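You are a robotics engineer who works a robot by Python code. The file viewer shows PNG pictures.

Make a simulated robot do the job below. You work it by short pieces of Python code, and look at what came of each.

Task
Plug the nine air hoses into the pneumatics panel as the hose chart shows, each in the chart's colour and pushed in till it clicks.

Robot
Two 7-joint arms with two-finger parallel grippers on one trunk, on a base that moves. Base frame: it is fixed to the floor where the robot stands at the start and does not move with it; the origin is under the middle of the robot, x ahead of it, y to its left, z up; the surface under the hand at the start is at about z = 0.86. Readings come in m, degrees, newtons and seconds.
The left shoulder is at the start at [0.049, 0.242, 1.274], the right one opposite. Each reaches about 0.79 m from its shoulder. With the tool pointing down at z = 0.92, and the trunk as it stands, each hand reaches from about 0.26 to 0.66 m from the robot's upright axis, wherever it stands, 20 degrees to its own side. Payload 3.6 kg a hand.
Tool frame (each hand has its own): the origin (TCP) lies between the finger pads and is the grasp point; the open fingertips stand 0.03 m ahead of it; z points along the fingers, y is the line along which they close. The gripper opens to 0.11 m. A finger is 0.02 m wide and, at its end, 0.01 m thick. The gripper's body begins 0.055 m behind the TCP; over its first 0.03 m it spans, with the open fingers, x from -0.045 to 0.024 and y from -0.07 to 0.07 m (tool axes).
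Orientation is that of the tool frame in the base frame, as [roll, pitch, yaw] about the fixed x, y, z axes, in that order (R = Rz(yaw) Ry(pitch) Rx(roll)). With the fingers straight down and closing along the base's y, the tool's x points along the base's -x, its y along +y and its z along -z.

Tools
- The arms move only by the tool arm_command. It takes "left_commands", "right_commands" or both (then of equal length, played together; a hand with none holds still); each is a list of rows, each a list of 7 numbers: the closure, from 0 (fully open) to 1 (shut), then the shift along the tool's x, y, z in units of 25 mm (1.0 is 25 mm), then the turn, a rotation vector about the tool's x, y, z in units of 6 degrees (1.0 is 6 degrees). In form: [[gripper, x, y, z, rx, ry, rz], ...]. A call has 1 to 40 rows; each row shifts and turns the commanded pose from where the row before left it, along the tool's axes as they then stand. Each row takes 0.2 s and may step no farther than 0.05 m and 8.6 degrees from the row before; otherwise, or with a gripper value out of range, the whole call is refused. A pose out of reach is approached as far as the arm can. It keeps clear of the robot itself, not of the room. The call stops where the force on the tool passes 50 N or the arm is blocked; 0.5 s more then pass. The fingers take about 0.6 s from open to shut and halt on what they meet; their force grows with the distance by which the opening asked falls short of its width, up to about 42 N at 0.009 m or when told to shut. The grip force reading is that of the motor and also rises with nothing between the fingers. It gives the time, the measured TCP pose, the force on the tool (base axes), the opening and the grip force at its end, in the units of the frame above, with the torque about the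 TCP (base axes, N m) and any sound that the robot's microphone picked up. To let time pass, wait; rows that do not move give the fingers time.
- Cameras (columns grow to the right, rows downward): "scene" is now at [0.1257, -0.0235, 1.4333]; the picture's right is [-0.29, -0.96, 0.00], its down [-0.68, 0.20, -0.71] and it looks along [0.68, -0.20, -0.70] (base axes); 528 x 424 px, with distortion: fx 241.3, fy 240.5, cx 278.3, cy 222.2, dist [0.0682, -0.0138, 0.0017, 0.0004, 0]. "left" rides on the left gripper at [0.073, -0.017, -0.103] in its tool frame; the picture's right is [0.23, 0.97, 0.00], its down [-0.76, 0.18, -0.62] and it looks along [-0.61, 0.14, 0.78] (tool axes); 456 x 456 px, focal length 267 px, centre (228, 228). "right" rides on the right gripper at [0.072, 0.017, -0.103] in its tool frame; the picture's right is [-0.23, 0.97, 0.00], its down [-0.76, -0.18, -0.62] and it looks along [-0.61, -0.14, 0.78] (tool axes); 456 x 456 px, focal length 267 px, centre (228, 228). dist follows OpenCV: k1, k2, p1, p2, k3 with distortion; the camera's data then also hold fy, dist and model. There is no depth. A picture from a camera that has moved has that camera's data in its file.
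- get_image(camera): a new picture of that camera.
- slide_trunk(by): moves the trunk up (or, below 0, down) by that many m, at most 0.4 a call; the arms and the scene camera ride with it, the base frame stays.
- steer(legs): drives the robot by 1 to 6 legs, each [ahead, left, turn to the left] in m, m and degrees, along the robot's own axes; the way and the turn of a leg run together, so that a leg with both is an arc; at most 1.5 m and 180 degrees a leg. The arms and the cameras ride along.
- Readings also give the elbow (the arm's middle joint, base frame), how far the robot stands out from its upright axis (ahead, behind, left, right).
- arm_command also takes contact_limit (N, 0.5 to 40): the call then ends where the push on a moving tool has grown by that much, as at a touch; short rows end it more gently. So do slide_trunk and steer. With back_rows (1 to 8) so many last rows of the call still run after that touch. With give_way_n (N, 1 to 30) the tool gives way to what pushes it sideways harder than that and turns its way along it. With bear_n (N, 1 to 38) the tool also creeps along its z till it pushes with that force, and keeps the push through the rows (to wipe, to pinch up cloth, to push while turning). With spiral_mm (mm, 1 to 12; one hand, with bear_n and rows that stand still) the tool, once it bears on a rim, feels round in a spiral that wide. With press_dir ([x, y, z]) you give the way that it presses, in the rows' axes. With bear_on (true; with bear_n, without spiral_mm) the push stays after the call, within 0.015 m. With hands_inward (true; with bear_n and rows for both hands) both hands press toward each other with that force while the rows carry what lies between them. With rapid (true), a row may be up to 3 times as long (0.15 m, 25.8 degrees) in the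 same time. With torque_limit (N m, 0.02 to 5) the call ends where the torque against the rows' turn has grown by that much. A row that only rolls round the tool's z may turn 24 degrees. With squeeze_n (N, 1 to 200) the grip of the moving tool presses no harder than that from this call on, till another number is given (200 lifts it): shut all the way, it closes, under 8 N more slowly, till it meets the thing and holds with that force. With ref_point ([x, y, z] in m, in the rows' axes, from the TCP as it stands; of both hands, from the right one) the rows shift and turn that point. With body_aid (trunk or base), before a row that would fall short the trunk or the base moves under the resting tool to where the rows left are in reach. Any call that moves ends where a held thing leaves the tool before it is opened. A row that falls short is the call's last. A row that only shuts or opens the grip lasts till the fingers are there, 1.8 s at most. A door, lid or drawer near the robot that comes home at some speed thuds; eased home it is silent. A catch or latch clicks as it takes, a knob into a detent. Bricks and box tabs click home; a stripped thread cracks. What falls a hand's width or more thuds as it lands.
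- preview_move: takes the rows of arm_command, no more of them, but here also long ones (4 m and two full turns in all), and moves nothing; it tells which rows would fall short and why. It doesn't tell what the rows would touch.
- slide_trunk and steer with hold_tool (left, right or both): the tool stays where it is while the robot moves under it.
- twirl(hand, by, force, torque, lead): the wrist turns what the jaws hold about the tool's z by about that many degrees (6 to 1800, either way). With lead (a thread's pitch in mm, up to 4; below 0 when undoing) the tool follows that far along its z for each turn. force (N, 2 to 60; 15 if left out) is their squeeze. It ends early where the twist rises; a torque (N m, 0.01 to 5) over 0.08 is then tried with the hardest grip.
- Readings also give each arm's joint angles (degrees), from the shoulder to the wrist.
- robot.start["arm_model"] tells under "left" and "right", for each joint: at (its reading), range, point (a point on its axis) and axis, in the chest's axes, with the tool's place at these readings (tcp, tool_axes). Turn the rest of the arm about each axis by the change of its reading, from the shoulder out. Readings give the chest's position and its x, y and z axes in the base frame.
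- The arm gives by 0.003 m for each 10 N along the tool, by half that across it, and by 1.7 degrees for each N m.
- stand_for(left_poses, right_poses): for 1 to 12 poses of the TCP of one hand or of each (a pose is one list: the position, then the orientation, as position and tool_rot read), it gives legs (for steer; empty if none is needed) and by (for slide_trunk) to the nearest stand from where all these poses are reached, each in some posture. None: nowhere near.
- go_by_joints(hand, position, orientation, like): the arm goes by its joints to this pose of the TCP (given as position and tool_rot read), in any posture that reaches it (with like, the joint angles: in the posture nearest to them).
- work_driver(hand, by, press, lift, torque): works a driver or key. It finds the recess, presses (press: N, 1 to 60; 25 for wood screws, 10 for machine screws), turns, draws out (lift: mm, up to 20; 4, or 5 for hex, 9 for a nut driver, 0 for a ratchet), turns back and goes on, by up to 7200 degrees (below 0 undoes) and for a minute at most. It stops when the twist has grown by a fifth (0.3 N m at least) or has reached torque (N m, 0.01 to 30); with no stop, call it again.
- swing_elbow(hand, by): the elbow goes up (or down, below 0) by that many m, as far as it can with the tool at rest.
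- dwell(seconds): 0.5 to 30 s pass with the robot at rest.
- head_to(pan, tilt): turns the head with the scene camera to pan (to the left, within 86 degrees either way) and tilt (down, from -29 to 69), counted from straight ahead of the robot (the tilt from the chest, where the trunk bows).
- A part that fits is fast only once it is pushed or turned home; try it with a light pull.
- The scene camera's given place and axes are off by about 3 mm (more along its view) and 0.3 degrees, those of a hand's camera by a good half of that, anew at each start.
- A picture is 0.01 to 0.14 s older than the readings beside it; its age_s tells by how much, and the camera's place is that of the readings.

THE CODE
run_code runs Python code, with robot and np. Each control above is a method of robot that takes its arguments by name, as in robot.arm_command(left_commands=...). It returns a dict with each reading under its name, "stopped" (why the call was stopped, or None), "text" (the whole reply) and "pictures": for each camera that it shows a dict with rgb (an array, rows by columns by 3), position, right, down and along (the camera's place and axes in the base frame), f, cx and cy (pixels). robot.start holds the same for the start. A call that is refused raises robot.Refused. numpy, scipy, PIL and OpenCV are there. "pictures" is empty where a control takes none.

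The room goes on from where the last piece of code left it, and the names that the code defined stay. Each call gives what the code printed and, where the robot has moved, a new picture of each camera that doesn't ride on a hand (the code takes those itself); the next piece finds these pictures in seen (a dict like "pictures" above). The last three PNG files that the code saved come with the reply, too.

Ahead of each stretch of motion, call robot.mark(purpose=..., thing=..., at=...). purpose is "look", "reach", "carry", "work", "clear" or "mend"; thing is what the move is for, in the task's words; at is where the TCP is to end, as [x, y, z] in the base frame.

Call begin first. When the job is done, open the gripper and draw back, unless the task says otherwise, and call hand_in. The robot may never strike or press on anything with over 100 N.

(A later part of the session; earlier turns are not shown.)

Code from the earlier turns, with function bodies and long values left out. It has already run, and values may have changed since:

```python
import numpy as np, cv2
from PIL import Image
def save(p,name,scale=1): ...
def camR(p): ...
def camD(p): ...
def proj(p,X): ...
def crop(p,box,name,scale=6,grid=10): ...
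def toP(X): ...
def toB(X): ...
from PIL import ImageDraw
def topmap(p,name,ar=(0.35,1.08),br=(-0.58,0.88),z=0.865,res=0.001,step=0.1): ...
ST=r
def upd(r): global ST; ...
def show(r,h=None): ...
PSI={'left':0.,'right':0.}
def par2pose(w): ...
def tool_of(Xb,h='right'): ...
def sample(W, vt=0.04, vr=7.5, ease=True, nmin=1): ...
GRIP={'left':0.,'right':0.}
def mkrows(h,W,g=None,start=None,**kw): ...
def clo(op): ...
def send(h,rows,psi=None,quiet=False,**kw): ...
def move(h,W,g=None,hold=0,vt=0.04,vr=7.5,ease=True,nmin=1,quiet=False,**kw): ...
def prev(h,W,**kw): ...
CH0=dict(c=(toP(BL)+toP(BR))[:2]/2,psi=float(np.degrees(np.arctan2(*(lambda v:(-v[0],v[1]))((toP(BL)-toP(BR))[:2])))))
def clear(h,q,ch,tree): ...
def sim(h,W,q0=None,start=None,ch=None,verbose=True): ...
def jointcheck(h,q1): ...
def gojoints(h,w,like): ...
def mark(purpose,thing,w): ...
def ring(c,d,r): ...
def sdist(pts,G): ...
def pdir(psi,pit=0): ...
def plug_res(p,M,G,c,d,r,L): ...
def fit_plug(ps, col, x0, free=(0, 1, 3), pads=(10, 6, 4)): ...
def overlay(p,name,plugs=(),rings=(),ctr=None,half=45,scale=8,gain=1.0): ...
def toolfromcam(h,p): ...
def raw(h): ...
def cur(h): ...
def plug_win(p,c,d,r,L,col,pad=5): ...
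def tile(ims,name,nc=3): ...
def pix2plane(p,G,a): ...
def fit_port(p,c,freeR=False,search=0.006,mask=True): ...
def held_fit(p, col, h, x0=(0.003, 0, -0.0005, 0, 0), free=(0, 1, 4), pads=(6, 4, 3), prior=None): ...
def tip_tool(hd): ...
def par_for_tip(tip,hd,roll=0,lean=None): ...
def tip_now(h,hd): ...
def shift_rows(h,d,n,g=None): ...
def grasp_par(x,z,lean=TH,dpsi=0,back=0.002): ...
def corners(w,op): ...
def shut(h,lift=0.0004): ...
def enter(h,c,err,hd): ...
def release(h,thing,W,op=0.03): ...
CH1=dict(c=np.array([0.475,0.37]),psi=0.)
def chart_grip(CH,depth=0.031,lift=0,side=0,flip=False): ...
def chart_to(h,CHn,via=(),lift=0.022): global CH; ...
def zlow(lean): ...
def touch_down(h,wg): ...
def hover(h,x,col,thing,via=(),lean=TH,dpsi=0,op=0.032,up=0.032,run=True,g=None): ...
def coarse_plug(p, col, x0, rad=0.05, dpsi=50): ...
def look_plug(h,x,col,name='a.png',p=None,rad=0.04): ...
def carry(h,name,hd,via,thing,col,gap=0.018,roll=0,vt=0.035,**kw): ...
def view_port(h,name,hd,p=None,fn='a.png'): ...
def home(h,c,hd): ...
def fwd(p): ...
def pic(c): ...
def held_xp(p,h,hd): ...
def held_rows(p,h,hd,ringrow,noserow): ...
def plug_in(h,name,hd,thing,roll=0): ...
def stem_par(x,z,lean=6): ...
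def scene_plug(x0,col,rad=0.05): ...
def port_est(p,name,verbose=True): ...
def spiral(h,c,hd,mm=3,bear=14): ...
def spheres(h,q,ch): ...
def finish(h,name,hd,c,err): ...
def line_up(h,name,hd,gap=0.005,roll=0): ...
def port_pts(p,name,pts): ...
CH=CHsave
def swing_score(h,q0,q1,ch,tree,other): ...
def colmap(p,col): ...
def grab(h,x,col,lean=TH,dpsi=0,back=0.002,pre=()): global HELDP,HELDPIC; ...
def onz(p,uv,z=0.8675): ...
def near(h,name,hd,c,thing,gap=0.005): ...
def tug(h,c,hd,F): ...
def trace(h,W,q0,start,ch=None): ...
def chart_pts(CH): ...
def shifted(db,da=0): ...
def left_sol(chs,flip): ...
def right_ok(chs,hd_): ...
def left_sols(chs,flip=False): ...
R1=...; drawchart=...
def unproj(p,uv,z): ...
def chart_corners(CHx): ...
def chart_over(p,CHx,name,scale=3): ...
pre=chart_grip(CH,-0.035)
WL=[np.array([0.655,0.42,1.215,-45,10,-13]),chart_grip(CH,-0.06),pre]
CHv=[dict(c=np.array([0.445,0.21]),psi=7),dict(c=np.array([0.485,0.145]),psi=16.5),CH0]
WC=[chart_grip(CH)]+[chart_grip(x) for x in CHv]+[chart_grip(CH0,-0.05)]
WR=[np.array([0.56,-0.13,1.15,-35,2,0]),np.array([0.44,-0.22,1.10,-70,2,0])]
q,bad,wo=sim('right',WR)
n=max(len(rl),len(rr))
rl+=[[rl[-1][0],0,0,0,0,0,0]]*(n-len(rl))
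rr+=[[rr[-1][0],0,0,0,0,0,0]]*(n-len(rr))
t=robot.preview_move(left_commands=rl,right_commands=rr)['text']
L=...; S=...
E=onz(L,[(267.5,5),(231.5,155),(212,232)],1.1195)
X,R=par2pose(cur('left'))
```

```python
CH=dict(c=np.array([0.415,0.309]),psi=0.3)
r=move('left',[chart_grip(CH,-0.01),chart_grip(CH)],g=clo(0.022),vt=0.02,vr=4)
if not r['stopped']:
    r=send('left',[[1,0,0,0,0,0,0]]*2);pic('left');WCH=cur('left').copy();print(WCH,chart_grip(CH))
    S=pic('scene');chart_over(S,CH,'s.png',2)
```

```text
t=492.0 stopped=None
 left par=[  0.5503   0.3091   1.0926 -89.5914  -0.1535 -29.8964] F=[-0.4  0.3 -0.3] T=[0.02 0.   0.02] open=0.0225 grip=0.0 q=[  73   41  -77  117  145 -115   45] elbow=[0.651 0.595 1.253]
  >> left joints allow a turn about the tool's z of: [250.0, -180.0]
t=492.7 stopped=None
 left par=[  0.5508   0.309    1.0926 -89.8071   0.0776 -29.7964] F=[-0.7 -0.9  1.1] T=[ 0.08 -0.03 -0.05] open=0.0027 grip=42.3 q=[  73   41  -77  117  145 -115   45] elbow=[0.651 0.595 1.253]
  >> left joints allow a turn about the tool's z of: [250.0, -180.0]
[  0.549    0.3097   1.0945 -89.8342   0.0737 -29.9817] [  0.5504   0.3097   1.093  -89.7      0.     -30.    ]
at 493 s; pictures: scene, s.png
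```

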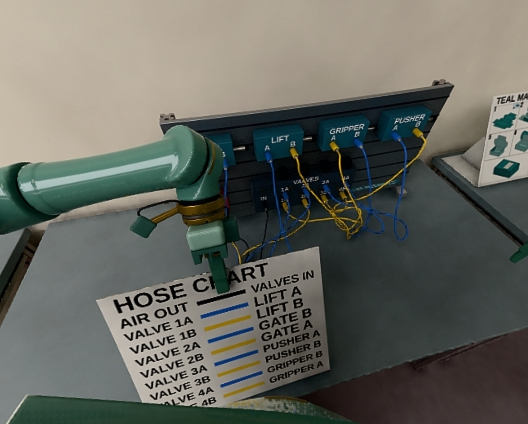

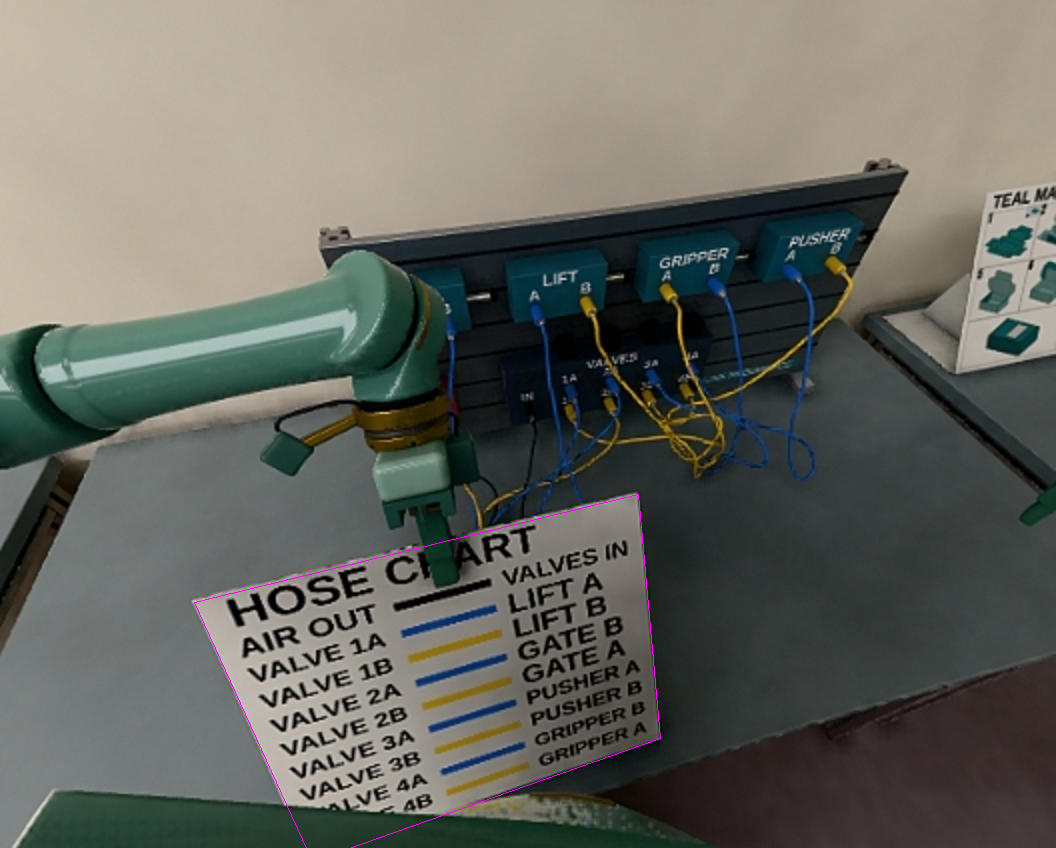

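```python
def cg(CHx,lift):
    w=chart_grip(CHx)+(WCH-chart_grip(CH1))*[1,1,1,1,1,1];w[2]=WCH[2]+lift;return w
CH1=dict(CH);CH=dict(c=np.array([-5.,0]),psi=0)
LF=0.0028
W=[cg(CH1,LF),cg(dict(c=np.array([0.445,0.215]),psi=7),LF),cg(dict(c=np.array([0.485,0.148]),psi=16),LF)]
q,bad,wo=sim('left',W+[cg(CH0,LF)]);t=prev('left',W+[cg(CH0,LF)])
if bad==0 and 'every row' in t:
    mark('carry','hose chart',cg(CH0,0))
    r=move('left',W,vt=0.012,vr=2,contact_limit=10)
    L=pic('left');save(L,'l.png',2);S=pic('scene');chart_over(S,dict(c=np.array([0.485,0.148]),psi=16),'s.png',2)
```

```text
sim n 8 bad 0 maxjump 6 q [  77.   23.  -75.   81.  142. -115.   44.] elbow [0.66 0.5  1.26] {'chart': (5.136, 'upper', 7), 'panel': (0.076, 'fore', 7), 'table/wall': (0.232, 'finger', 7)}
preview 6 rows: every row is in reach
t=498.7 stopped=None
 left par=[  0.6145   0.1843   1.0974 -74.2189  -0.1571 -29.8817] F=[-1.   0.2 -2.5] T=[ 0.03 -0.05 -0.01] open=0.0027 grip=42.0 q=[  76   22  -76   89  140 -111   49] elbow=[0.66  0.498 1.255]
  >> left joints allow a turn about the tool's z of: [260.0, -160.0]
at 499 s; pictures: scene, l.png, s.png
```

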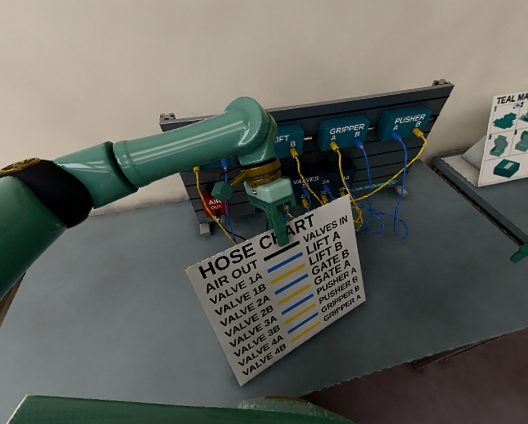

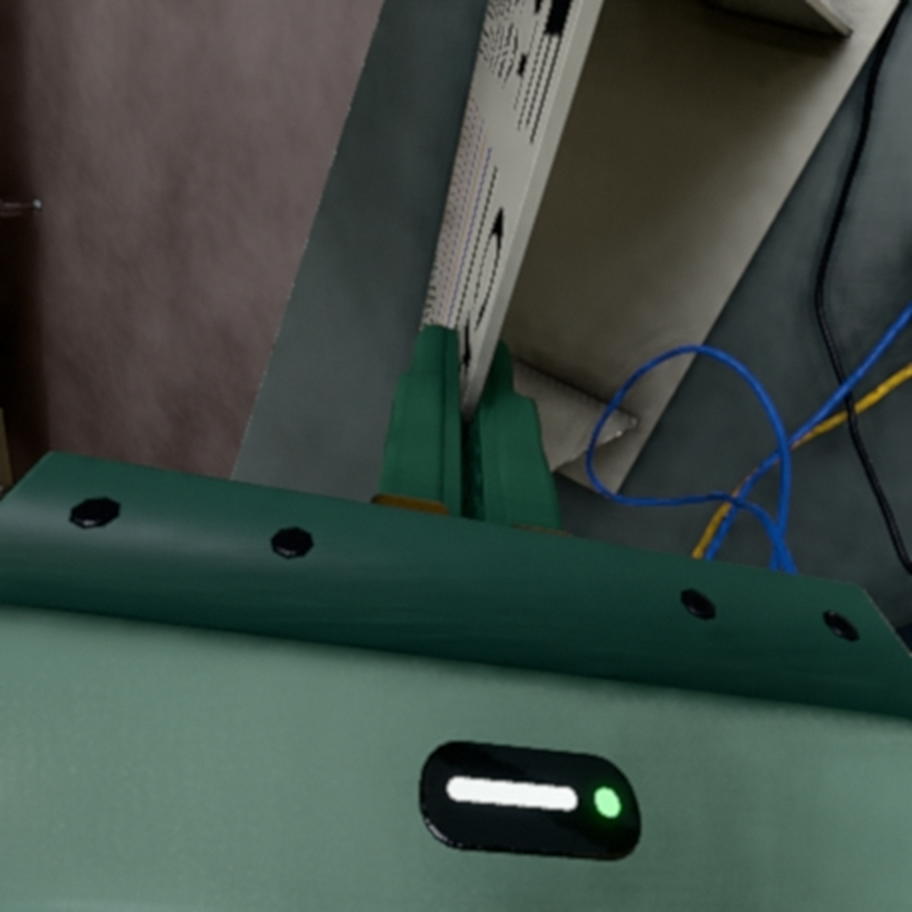

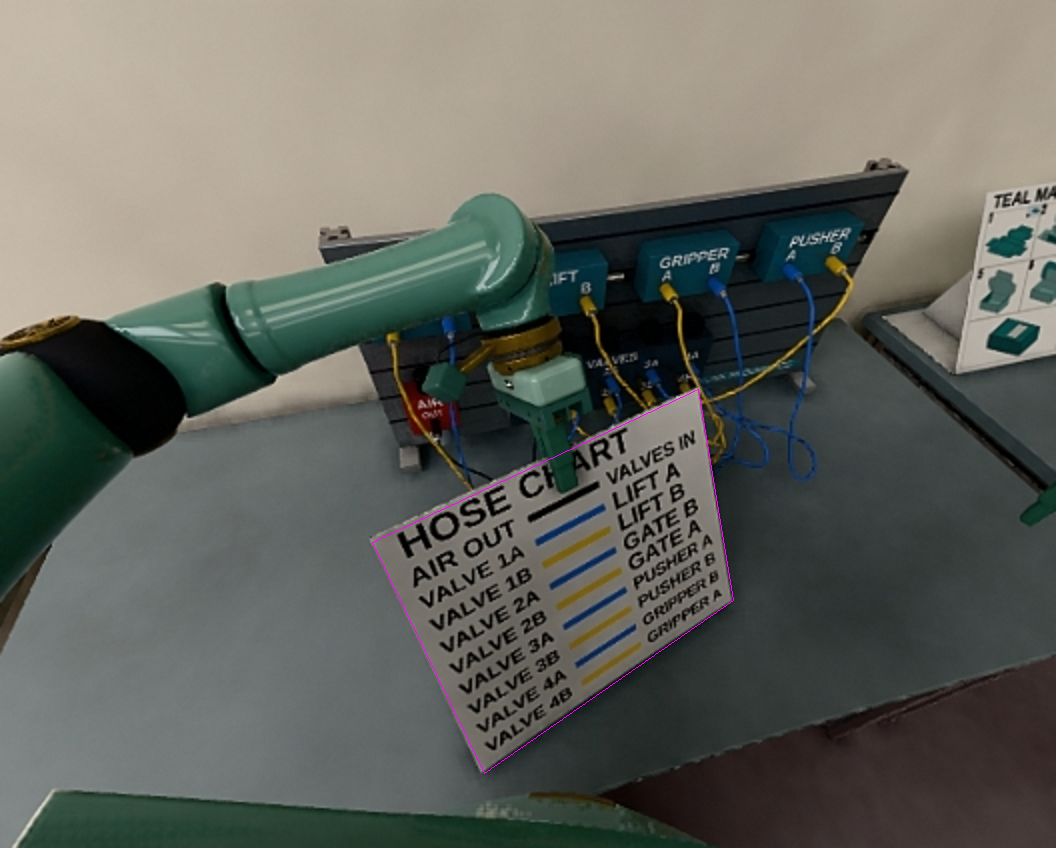

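```python
CHf=dict(c=np.array([0.528,0.148]),psi=18.7)
r=move('left',[cg(CHf,0.002)],vt=0.01,vr=2,contact_limit=8)
if not r['stopped']:
    r=send('left',shift_rows('left',(0,0,-0.005),3),contact_limit=3.0)
    r=upd(robot.dwell(seconds=0.5)) if False else r
L=pic('left');save(L,'l.png',2);S=pic('scene');chart_over(S,CH0,'s.png',2);print(cur('left'),WCH)
```

```text
t=501.0 stopped=None
 left par=[  0.6556   0.191    1.0949 -71.4342   0.3134 -30.402 ] F=[ 0.5  0.4 -2.7] T=[ 0.07 -0.07 -0.01] open=0.0027 grip=42.2 q=[  77   23  -75   82  142 -113   45] elbow=[0.664 0.5   1.257]
  >> left joints allow a turn about the tool's z of: [250.0, -150.0]
t=502.4 stopped=stopped in row 3 (left hand): the force on the tool changed by as much as was asked; the commanded pose now lies on the row's line, as far along as the tool got
 left par=[  0.6546   0.1912   1.0932 -71.4746   0.197  -30.2023] F=[ 0.3  0.8 -1.3] T=[ 0.06 -0.13 -0.01] open=0.0027 grip=42.1 q=[  77   23  -75   82  141 -113   45] elbow=[0.663 0.499 1.258]
  >> left joints allow a turn about the tool's z of: [250.0, -160.0]
  >> stopped in row 3 (left hand): the force on the tool changed by as much as was asked; the commanded pose now lies on the row's line, as far along as the tool got
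[  0.6549   0.1917   1.094  -71.435    0.3008 -30.0855] [  0.549    0.3097   1.0945 -89.8342   0.0737 -29.9817]
at 503 s; pictures: scene, l.png, s.png
```

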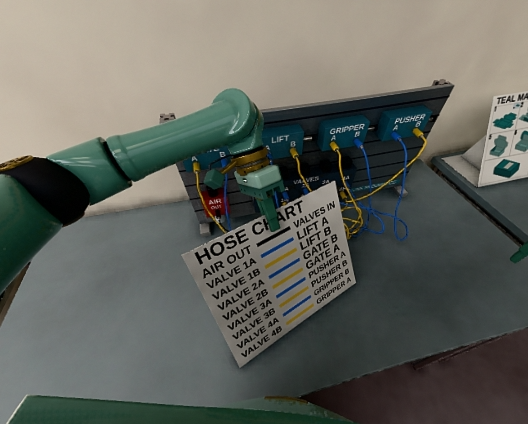

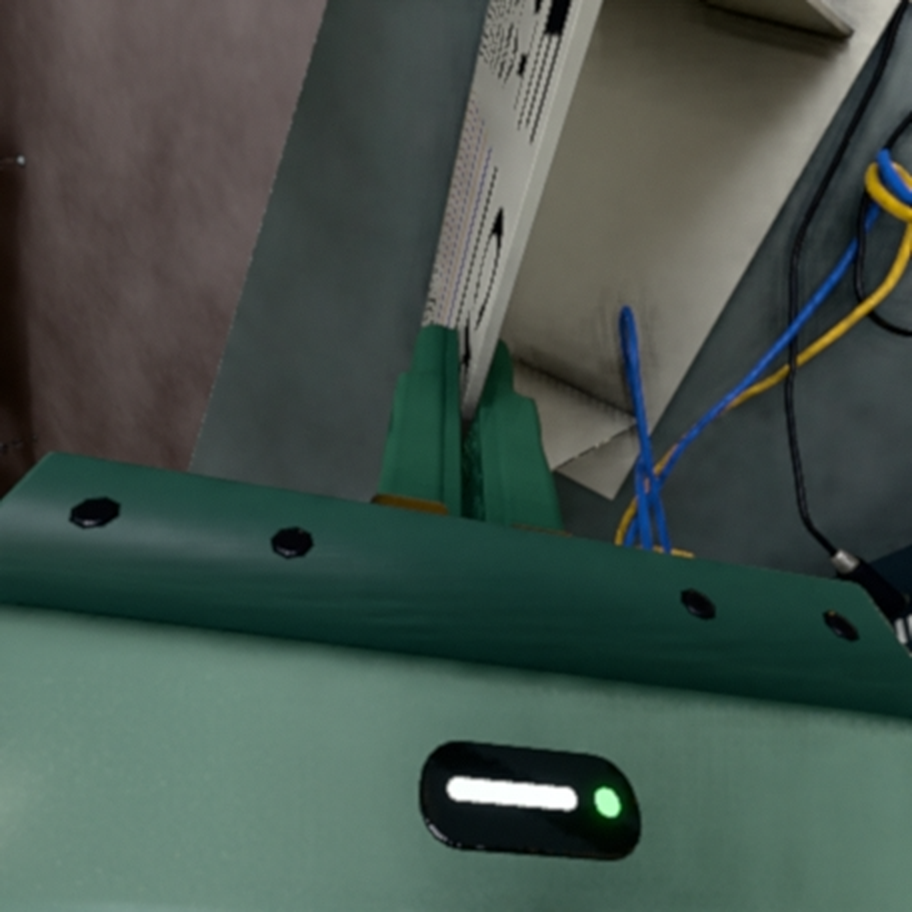

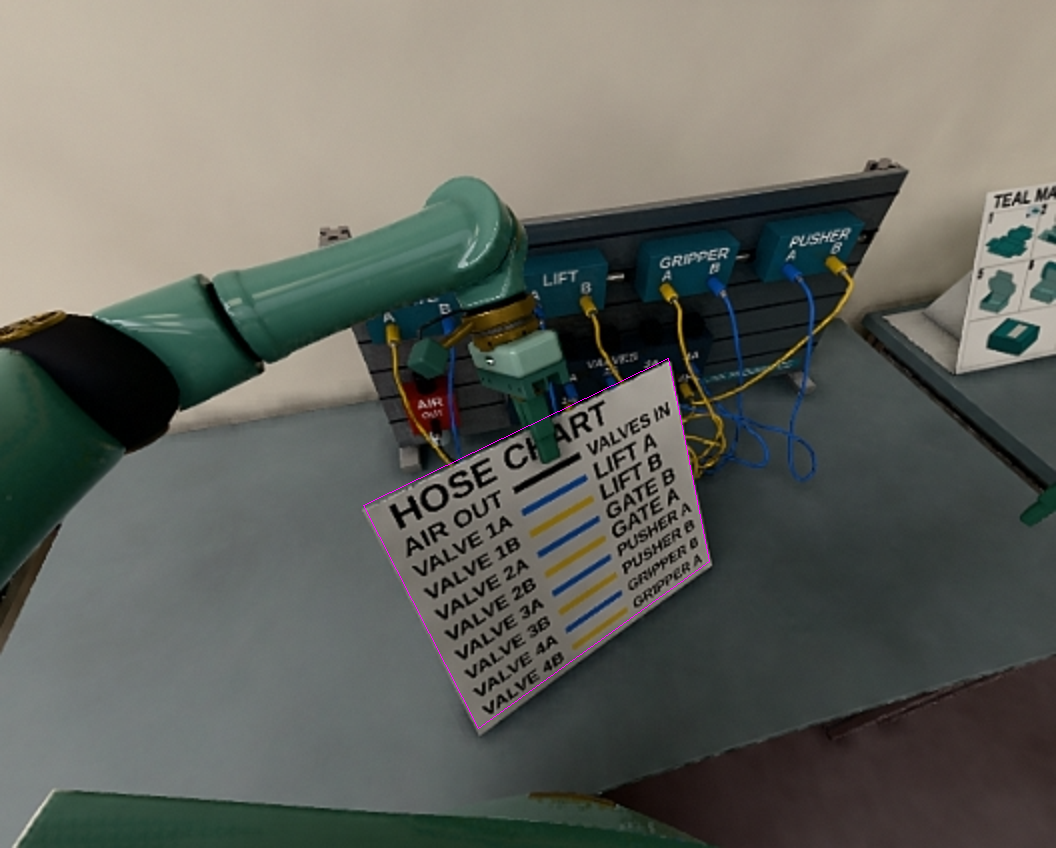

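```python
CH=dict(CHf)
w1=chart_grip(CH,-0.03);w2=np.array([0.685,0.30,1.215,-45,0,-5])
q,bad,wo=sim('left',[w2],q0=sim('left',[w1])[0],start=w1);t=prev('left',[w1,w2])
if bad==0 and 'every row' in t:
    mark('clear','hose chart',np.array([0.60,0.52,1.16,-45,3,0]))
    send('left',shift_rows('left',(0,0,-0.0005),1)+[[clo(0.035),0,0,0,0,0,0]],quiet=True)
    r=move('left',[w1,w2],vt=0.03)
    L=pic('left');save(L,'l.png',2);S=pic('scene');chart_over(S,CH0,'s.png',2)
```

```text
sim n 4 bad 0 maxjump 3 q [  84.   23.  -76.   76.  151. -120.   46.] elbow [0.67 0.5  1.29] {'chart': (-0.021, 'finger', 0), 'panel': (0.066, 'body', 3), 'table/wall': (0.216, 'fore', 3)}
sim n 8 bad 0 maxjump 6 q [ 103.   41.  -85.  107.  144. -118.   83.] elbow [0.66 0.6  1.38] {'chart': (0.034, 'finger', 0), 'panel': (0.071, 'body', 0), 'table/wall': (0.223, 'fore', 0)}
preview 8 rows: every row is in reach
t=505.5 stopped=None
 left par=[  0.6848   0.3017   1.2147 -44.8004  -0.1314  -5.0857] F=[-0.2 -0.1 -0.2] T=[ 0.02 -0.03 -0.03] open=0.0348 grip=0.0 q=[ 104   41  -86  107  144 -117   82] elbow=[0.659 0.597 1.382]
  >> left joints allow a turn about the tool's z of: [290.0, -130.0]
at 505 s; pictures: scene, l.png, s.png
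```

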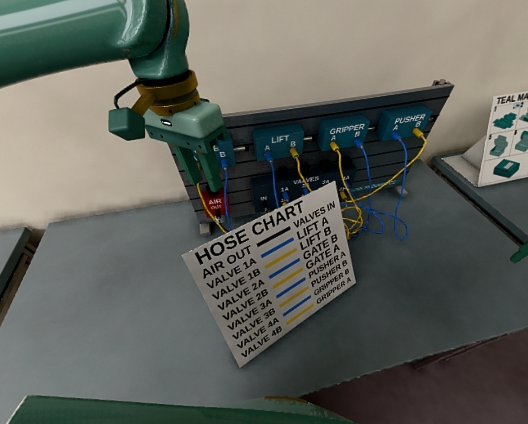

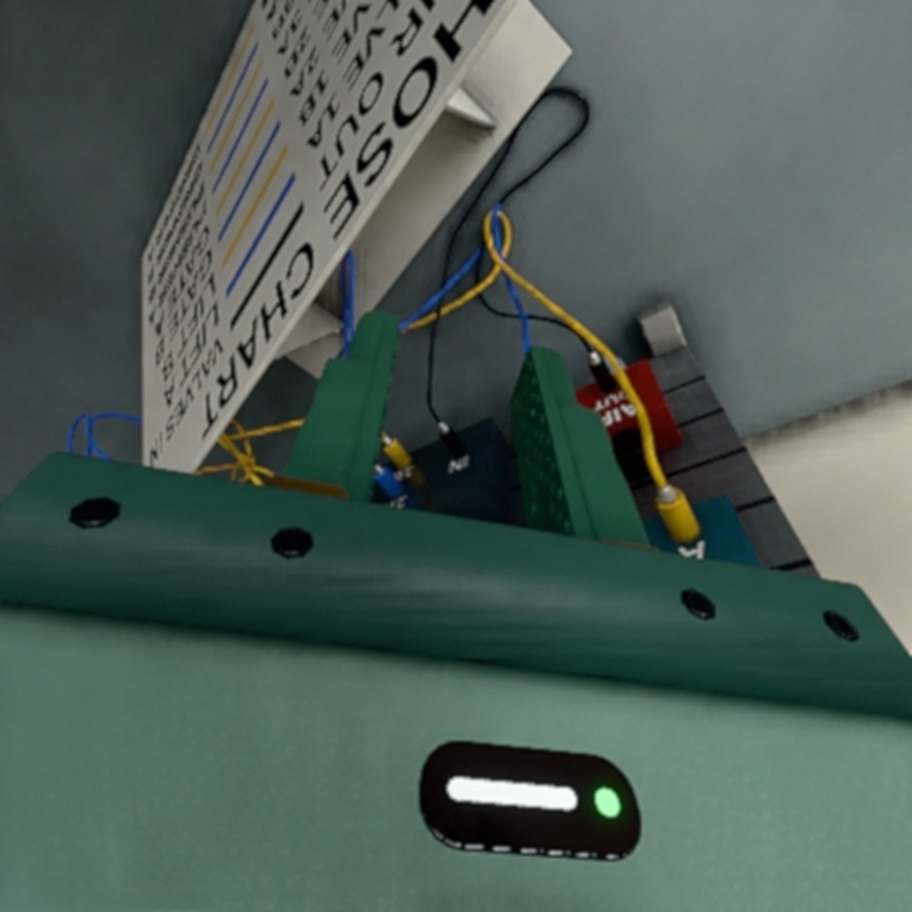

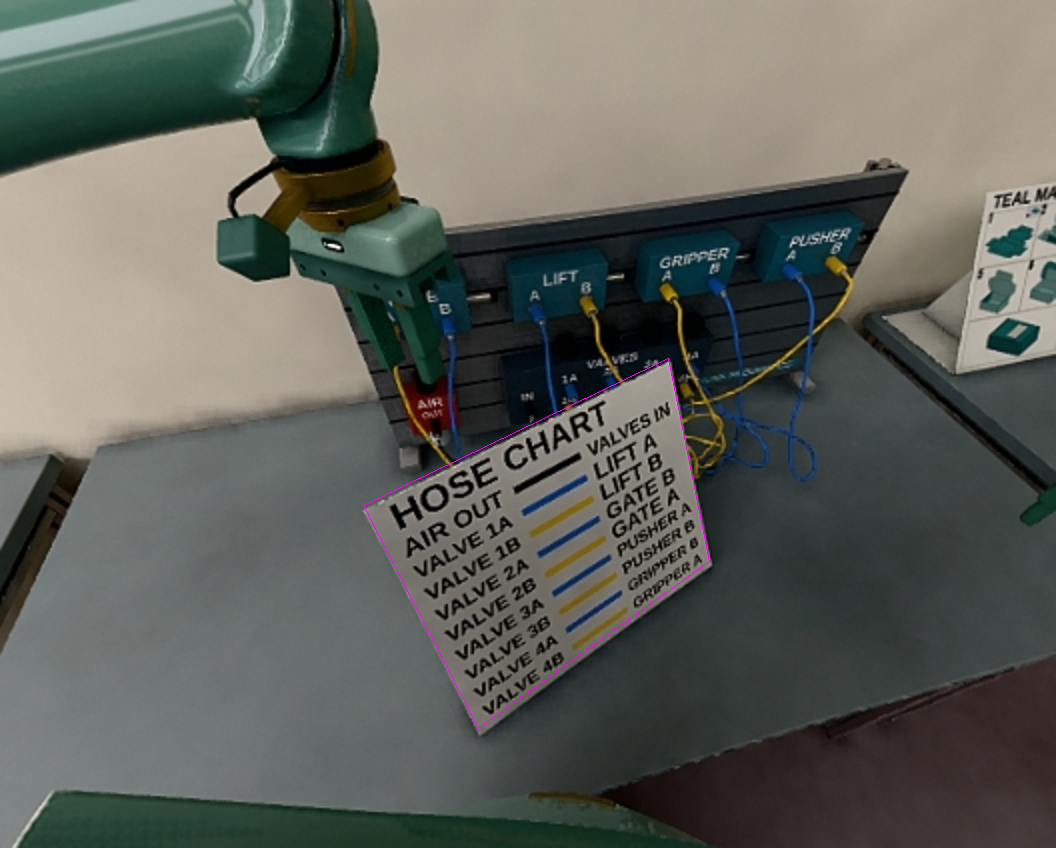

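```python
W=[np.array([0.675,0.44,1.17,-55,16,0]),np.array([0.665,0.56,1.07,-66,40,0])]
q,bad,wo=sim('left',W);t=prev('left',W)
if bad==0 and 'every row' in t and wo['chart'][0]>0.04:
    mark('clear','hose chart',W[-1]);r=move('left',W,g=0)
    L=pic('left');save(L,'l.png',2);S=pic('scene');crop(S,(150,100,450,300),'s.png',scale=4);crop(L,(150,80,420,280),'a.png',scale=4)
```

```text
sim n 12 bad 0 maxjump 19 q [  79.  112. -101.  127.  122.  -42.  -39.] elbow [0.38 0.82 1.35] {'chart': (0.091, 'finger', 3), 'panel': (0.148, 'body', 0), 'table/wall': (0.202, 'finger', 11)}
preview 9 rows: every row is in reach
t=507.8 stopped=None
 left par=[  0.6669   0.5604   1.071  -65.7683  40.0006   0.222 ] F=[0.2 1.3 0.5] T=[-0.03 -0.01  0.01] open=0.1095 grip=0.1 q=[  81  112 -102  127  121  -42  -38] elbow=[0.38  0.822 1.349]
  >> left joints allow a turn about the tool's z of: [150.0, -250.0]
at 508 s; pictures: scene, l.png, s.png, a.png
```

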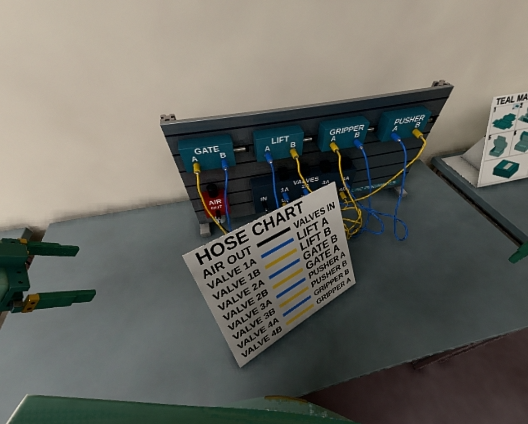

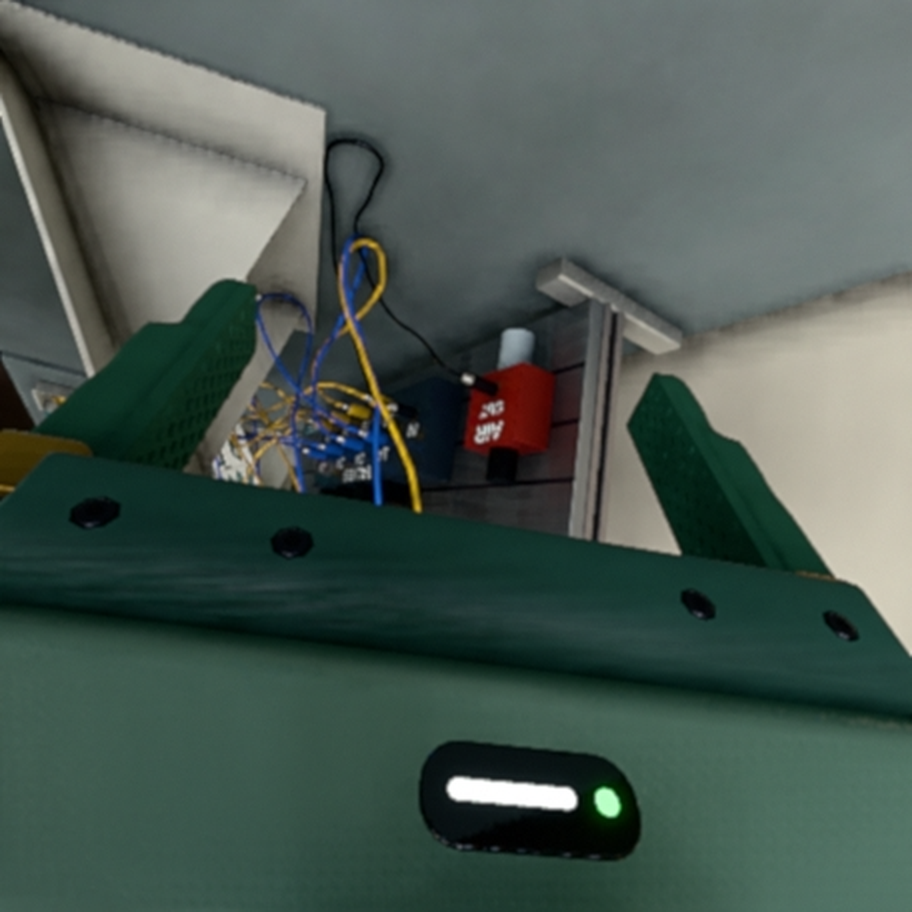

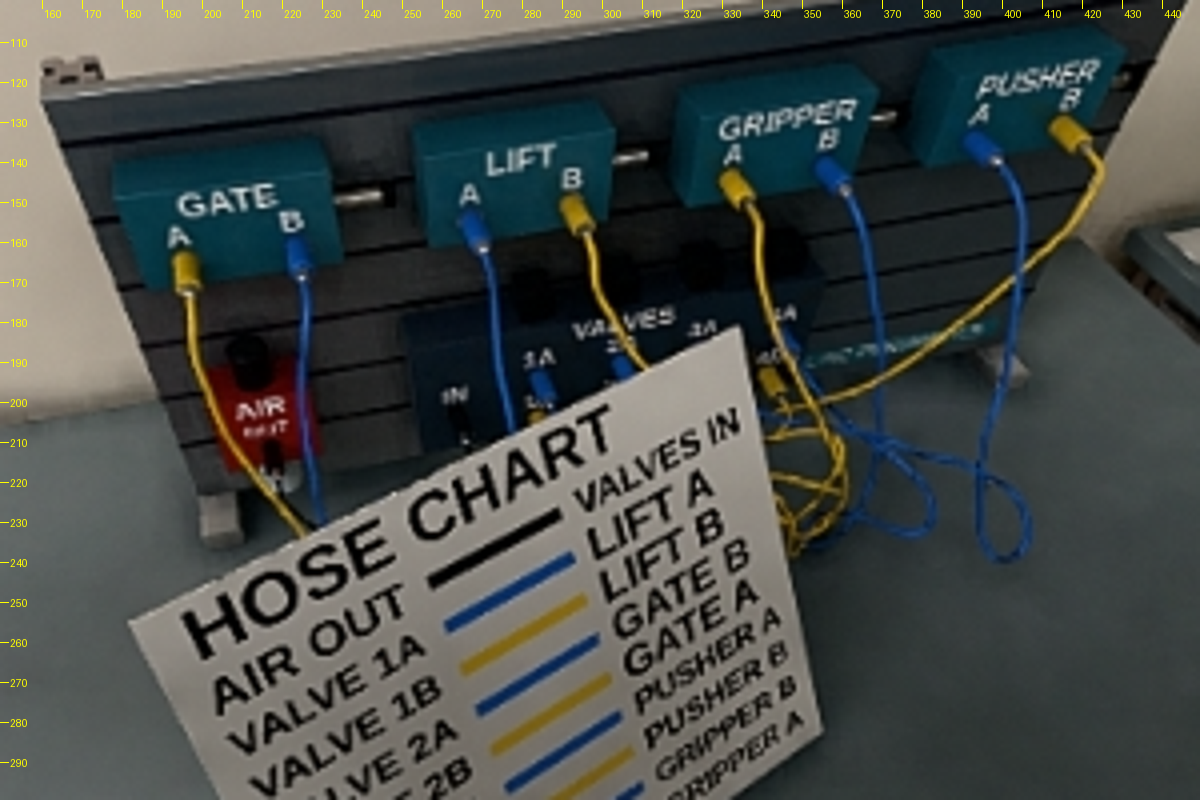

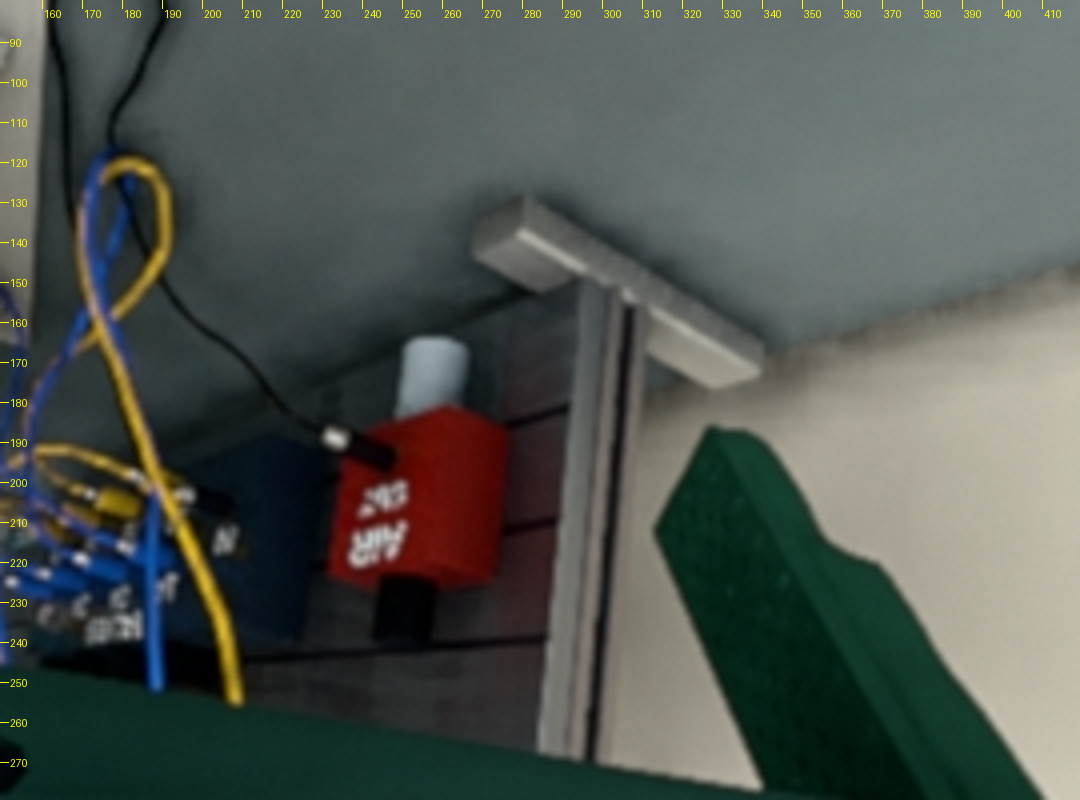

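```python
crop(R1,(95,110,385,290),'a.png',scale=4)
print(ST['left_opening'],ST['right_opening'],cur('left'),cur('right'))
```

```text
0.1095 0.0591 [  0.6668   0.5588   1.0704 -65.6019  40.2125   0.1821] [  0.4372  -0.2207   1.1018 -70.0496   2.1045   0.1369]
at 508 s; pictures: a.png
```

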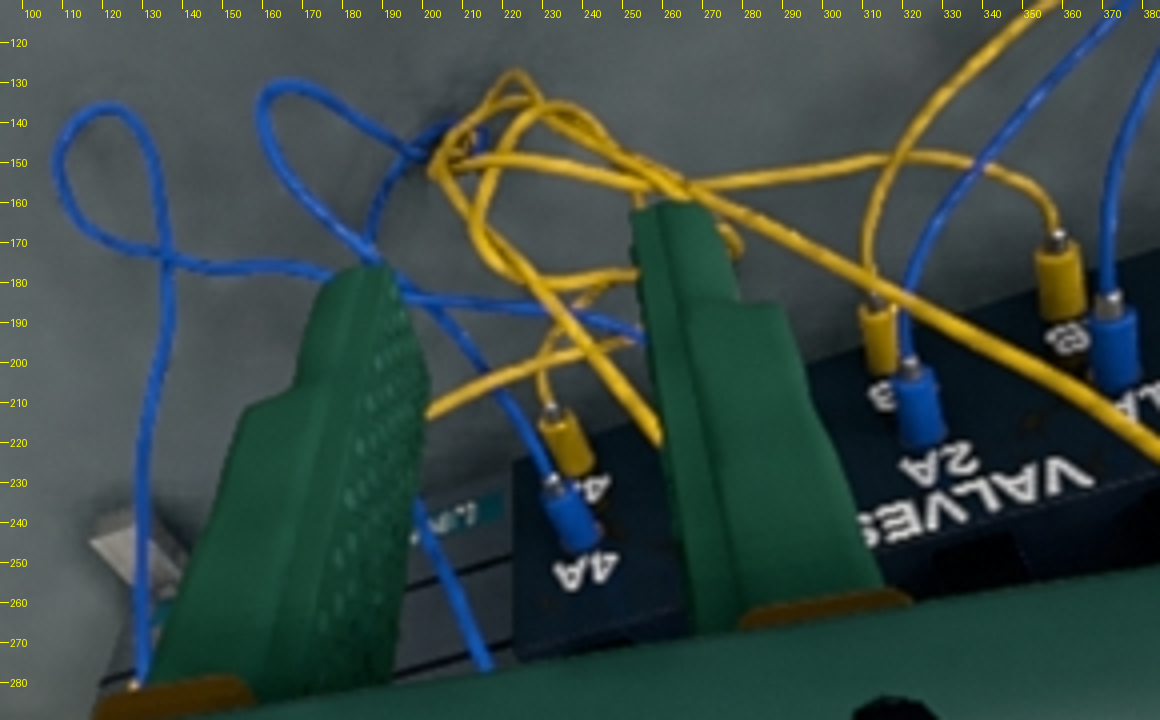

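Request:
hand_in()

```text
Handed in.
```

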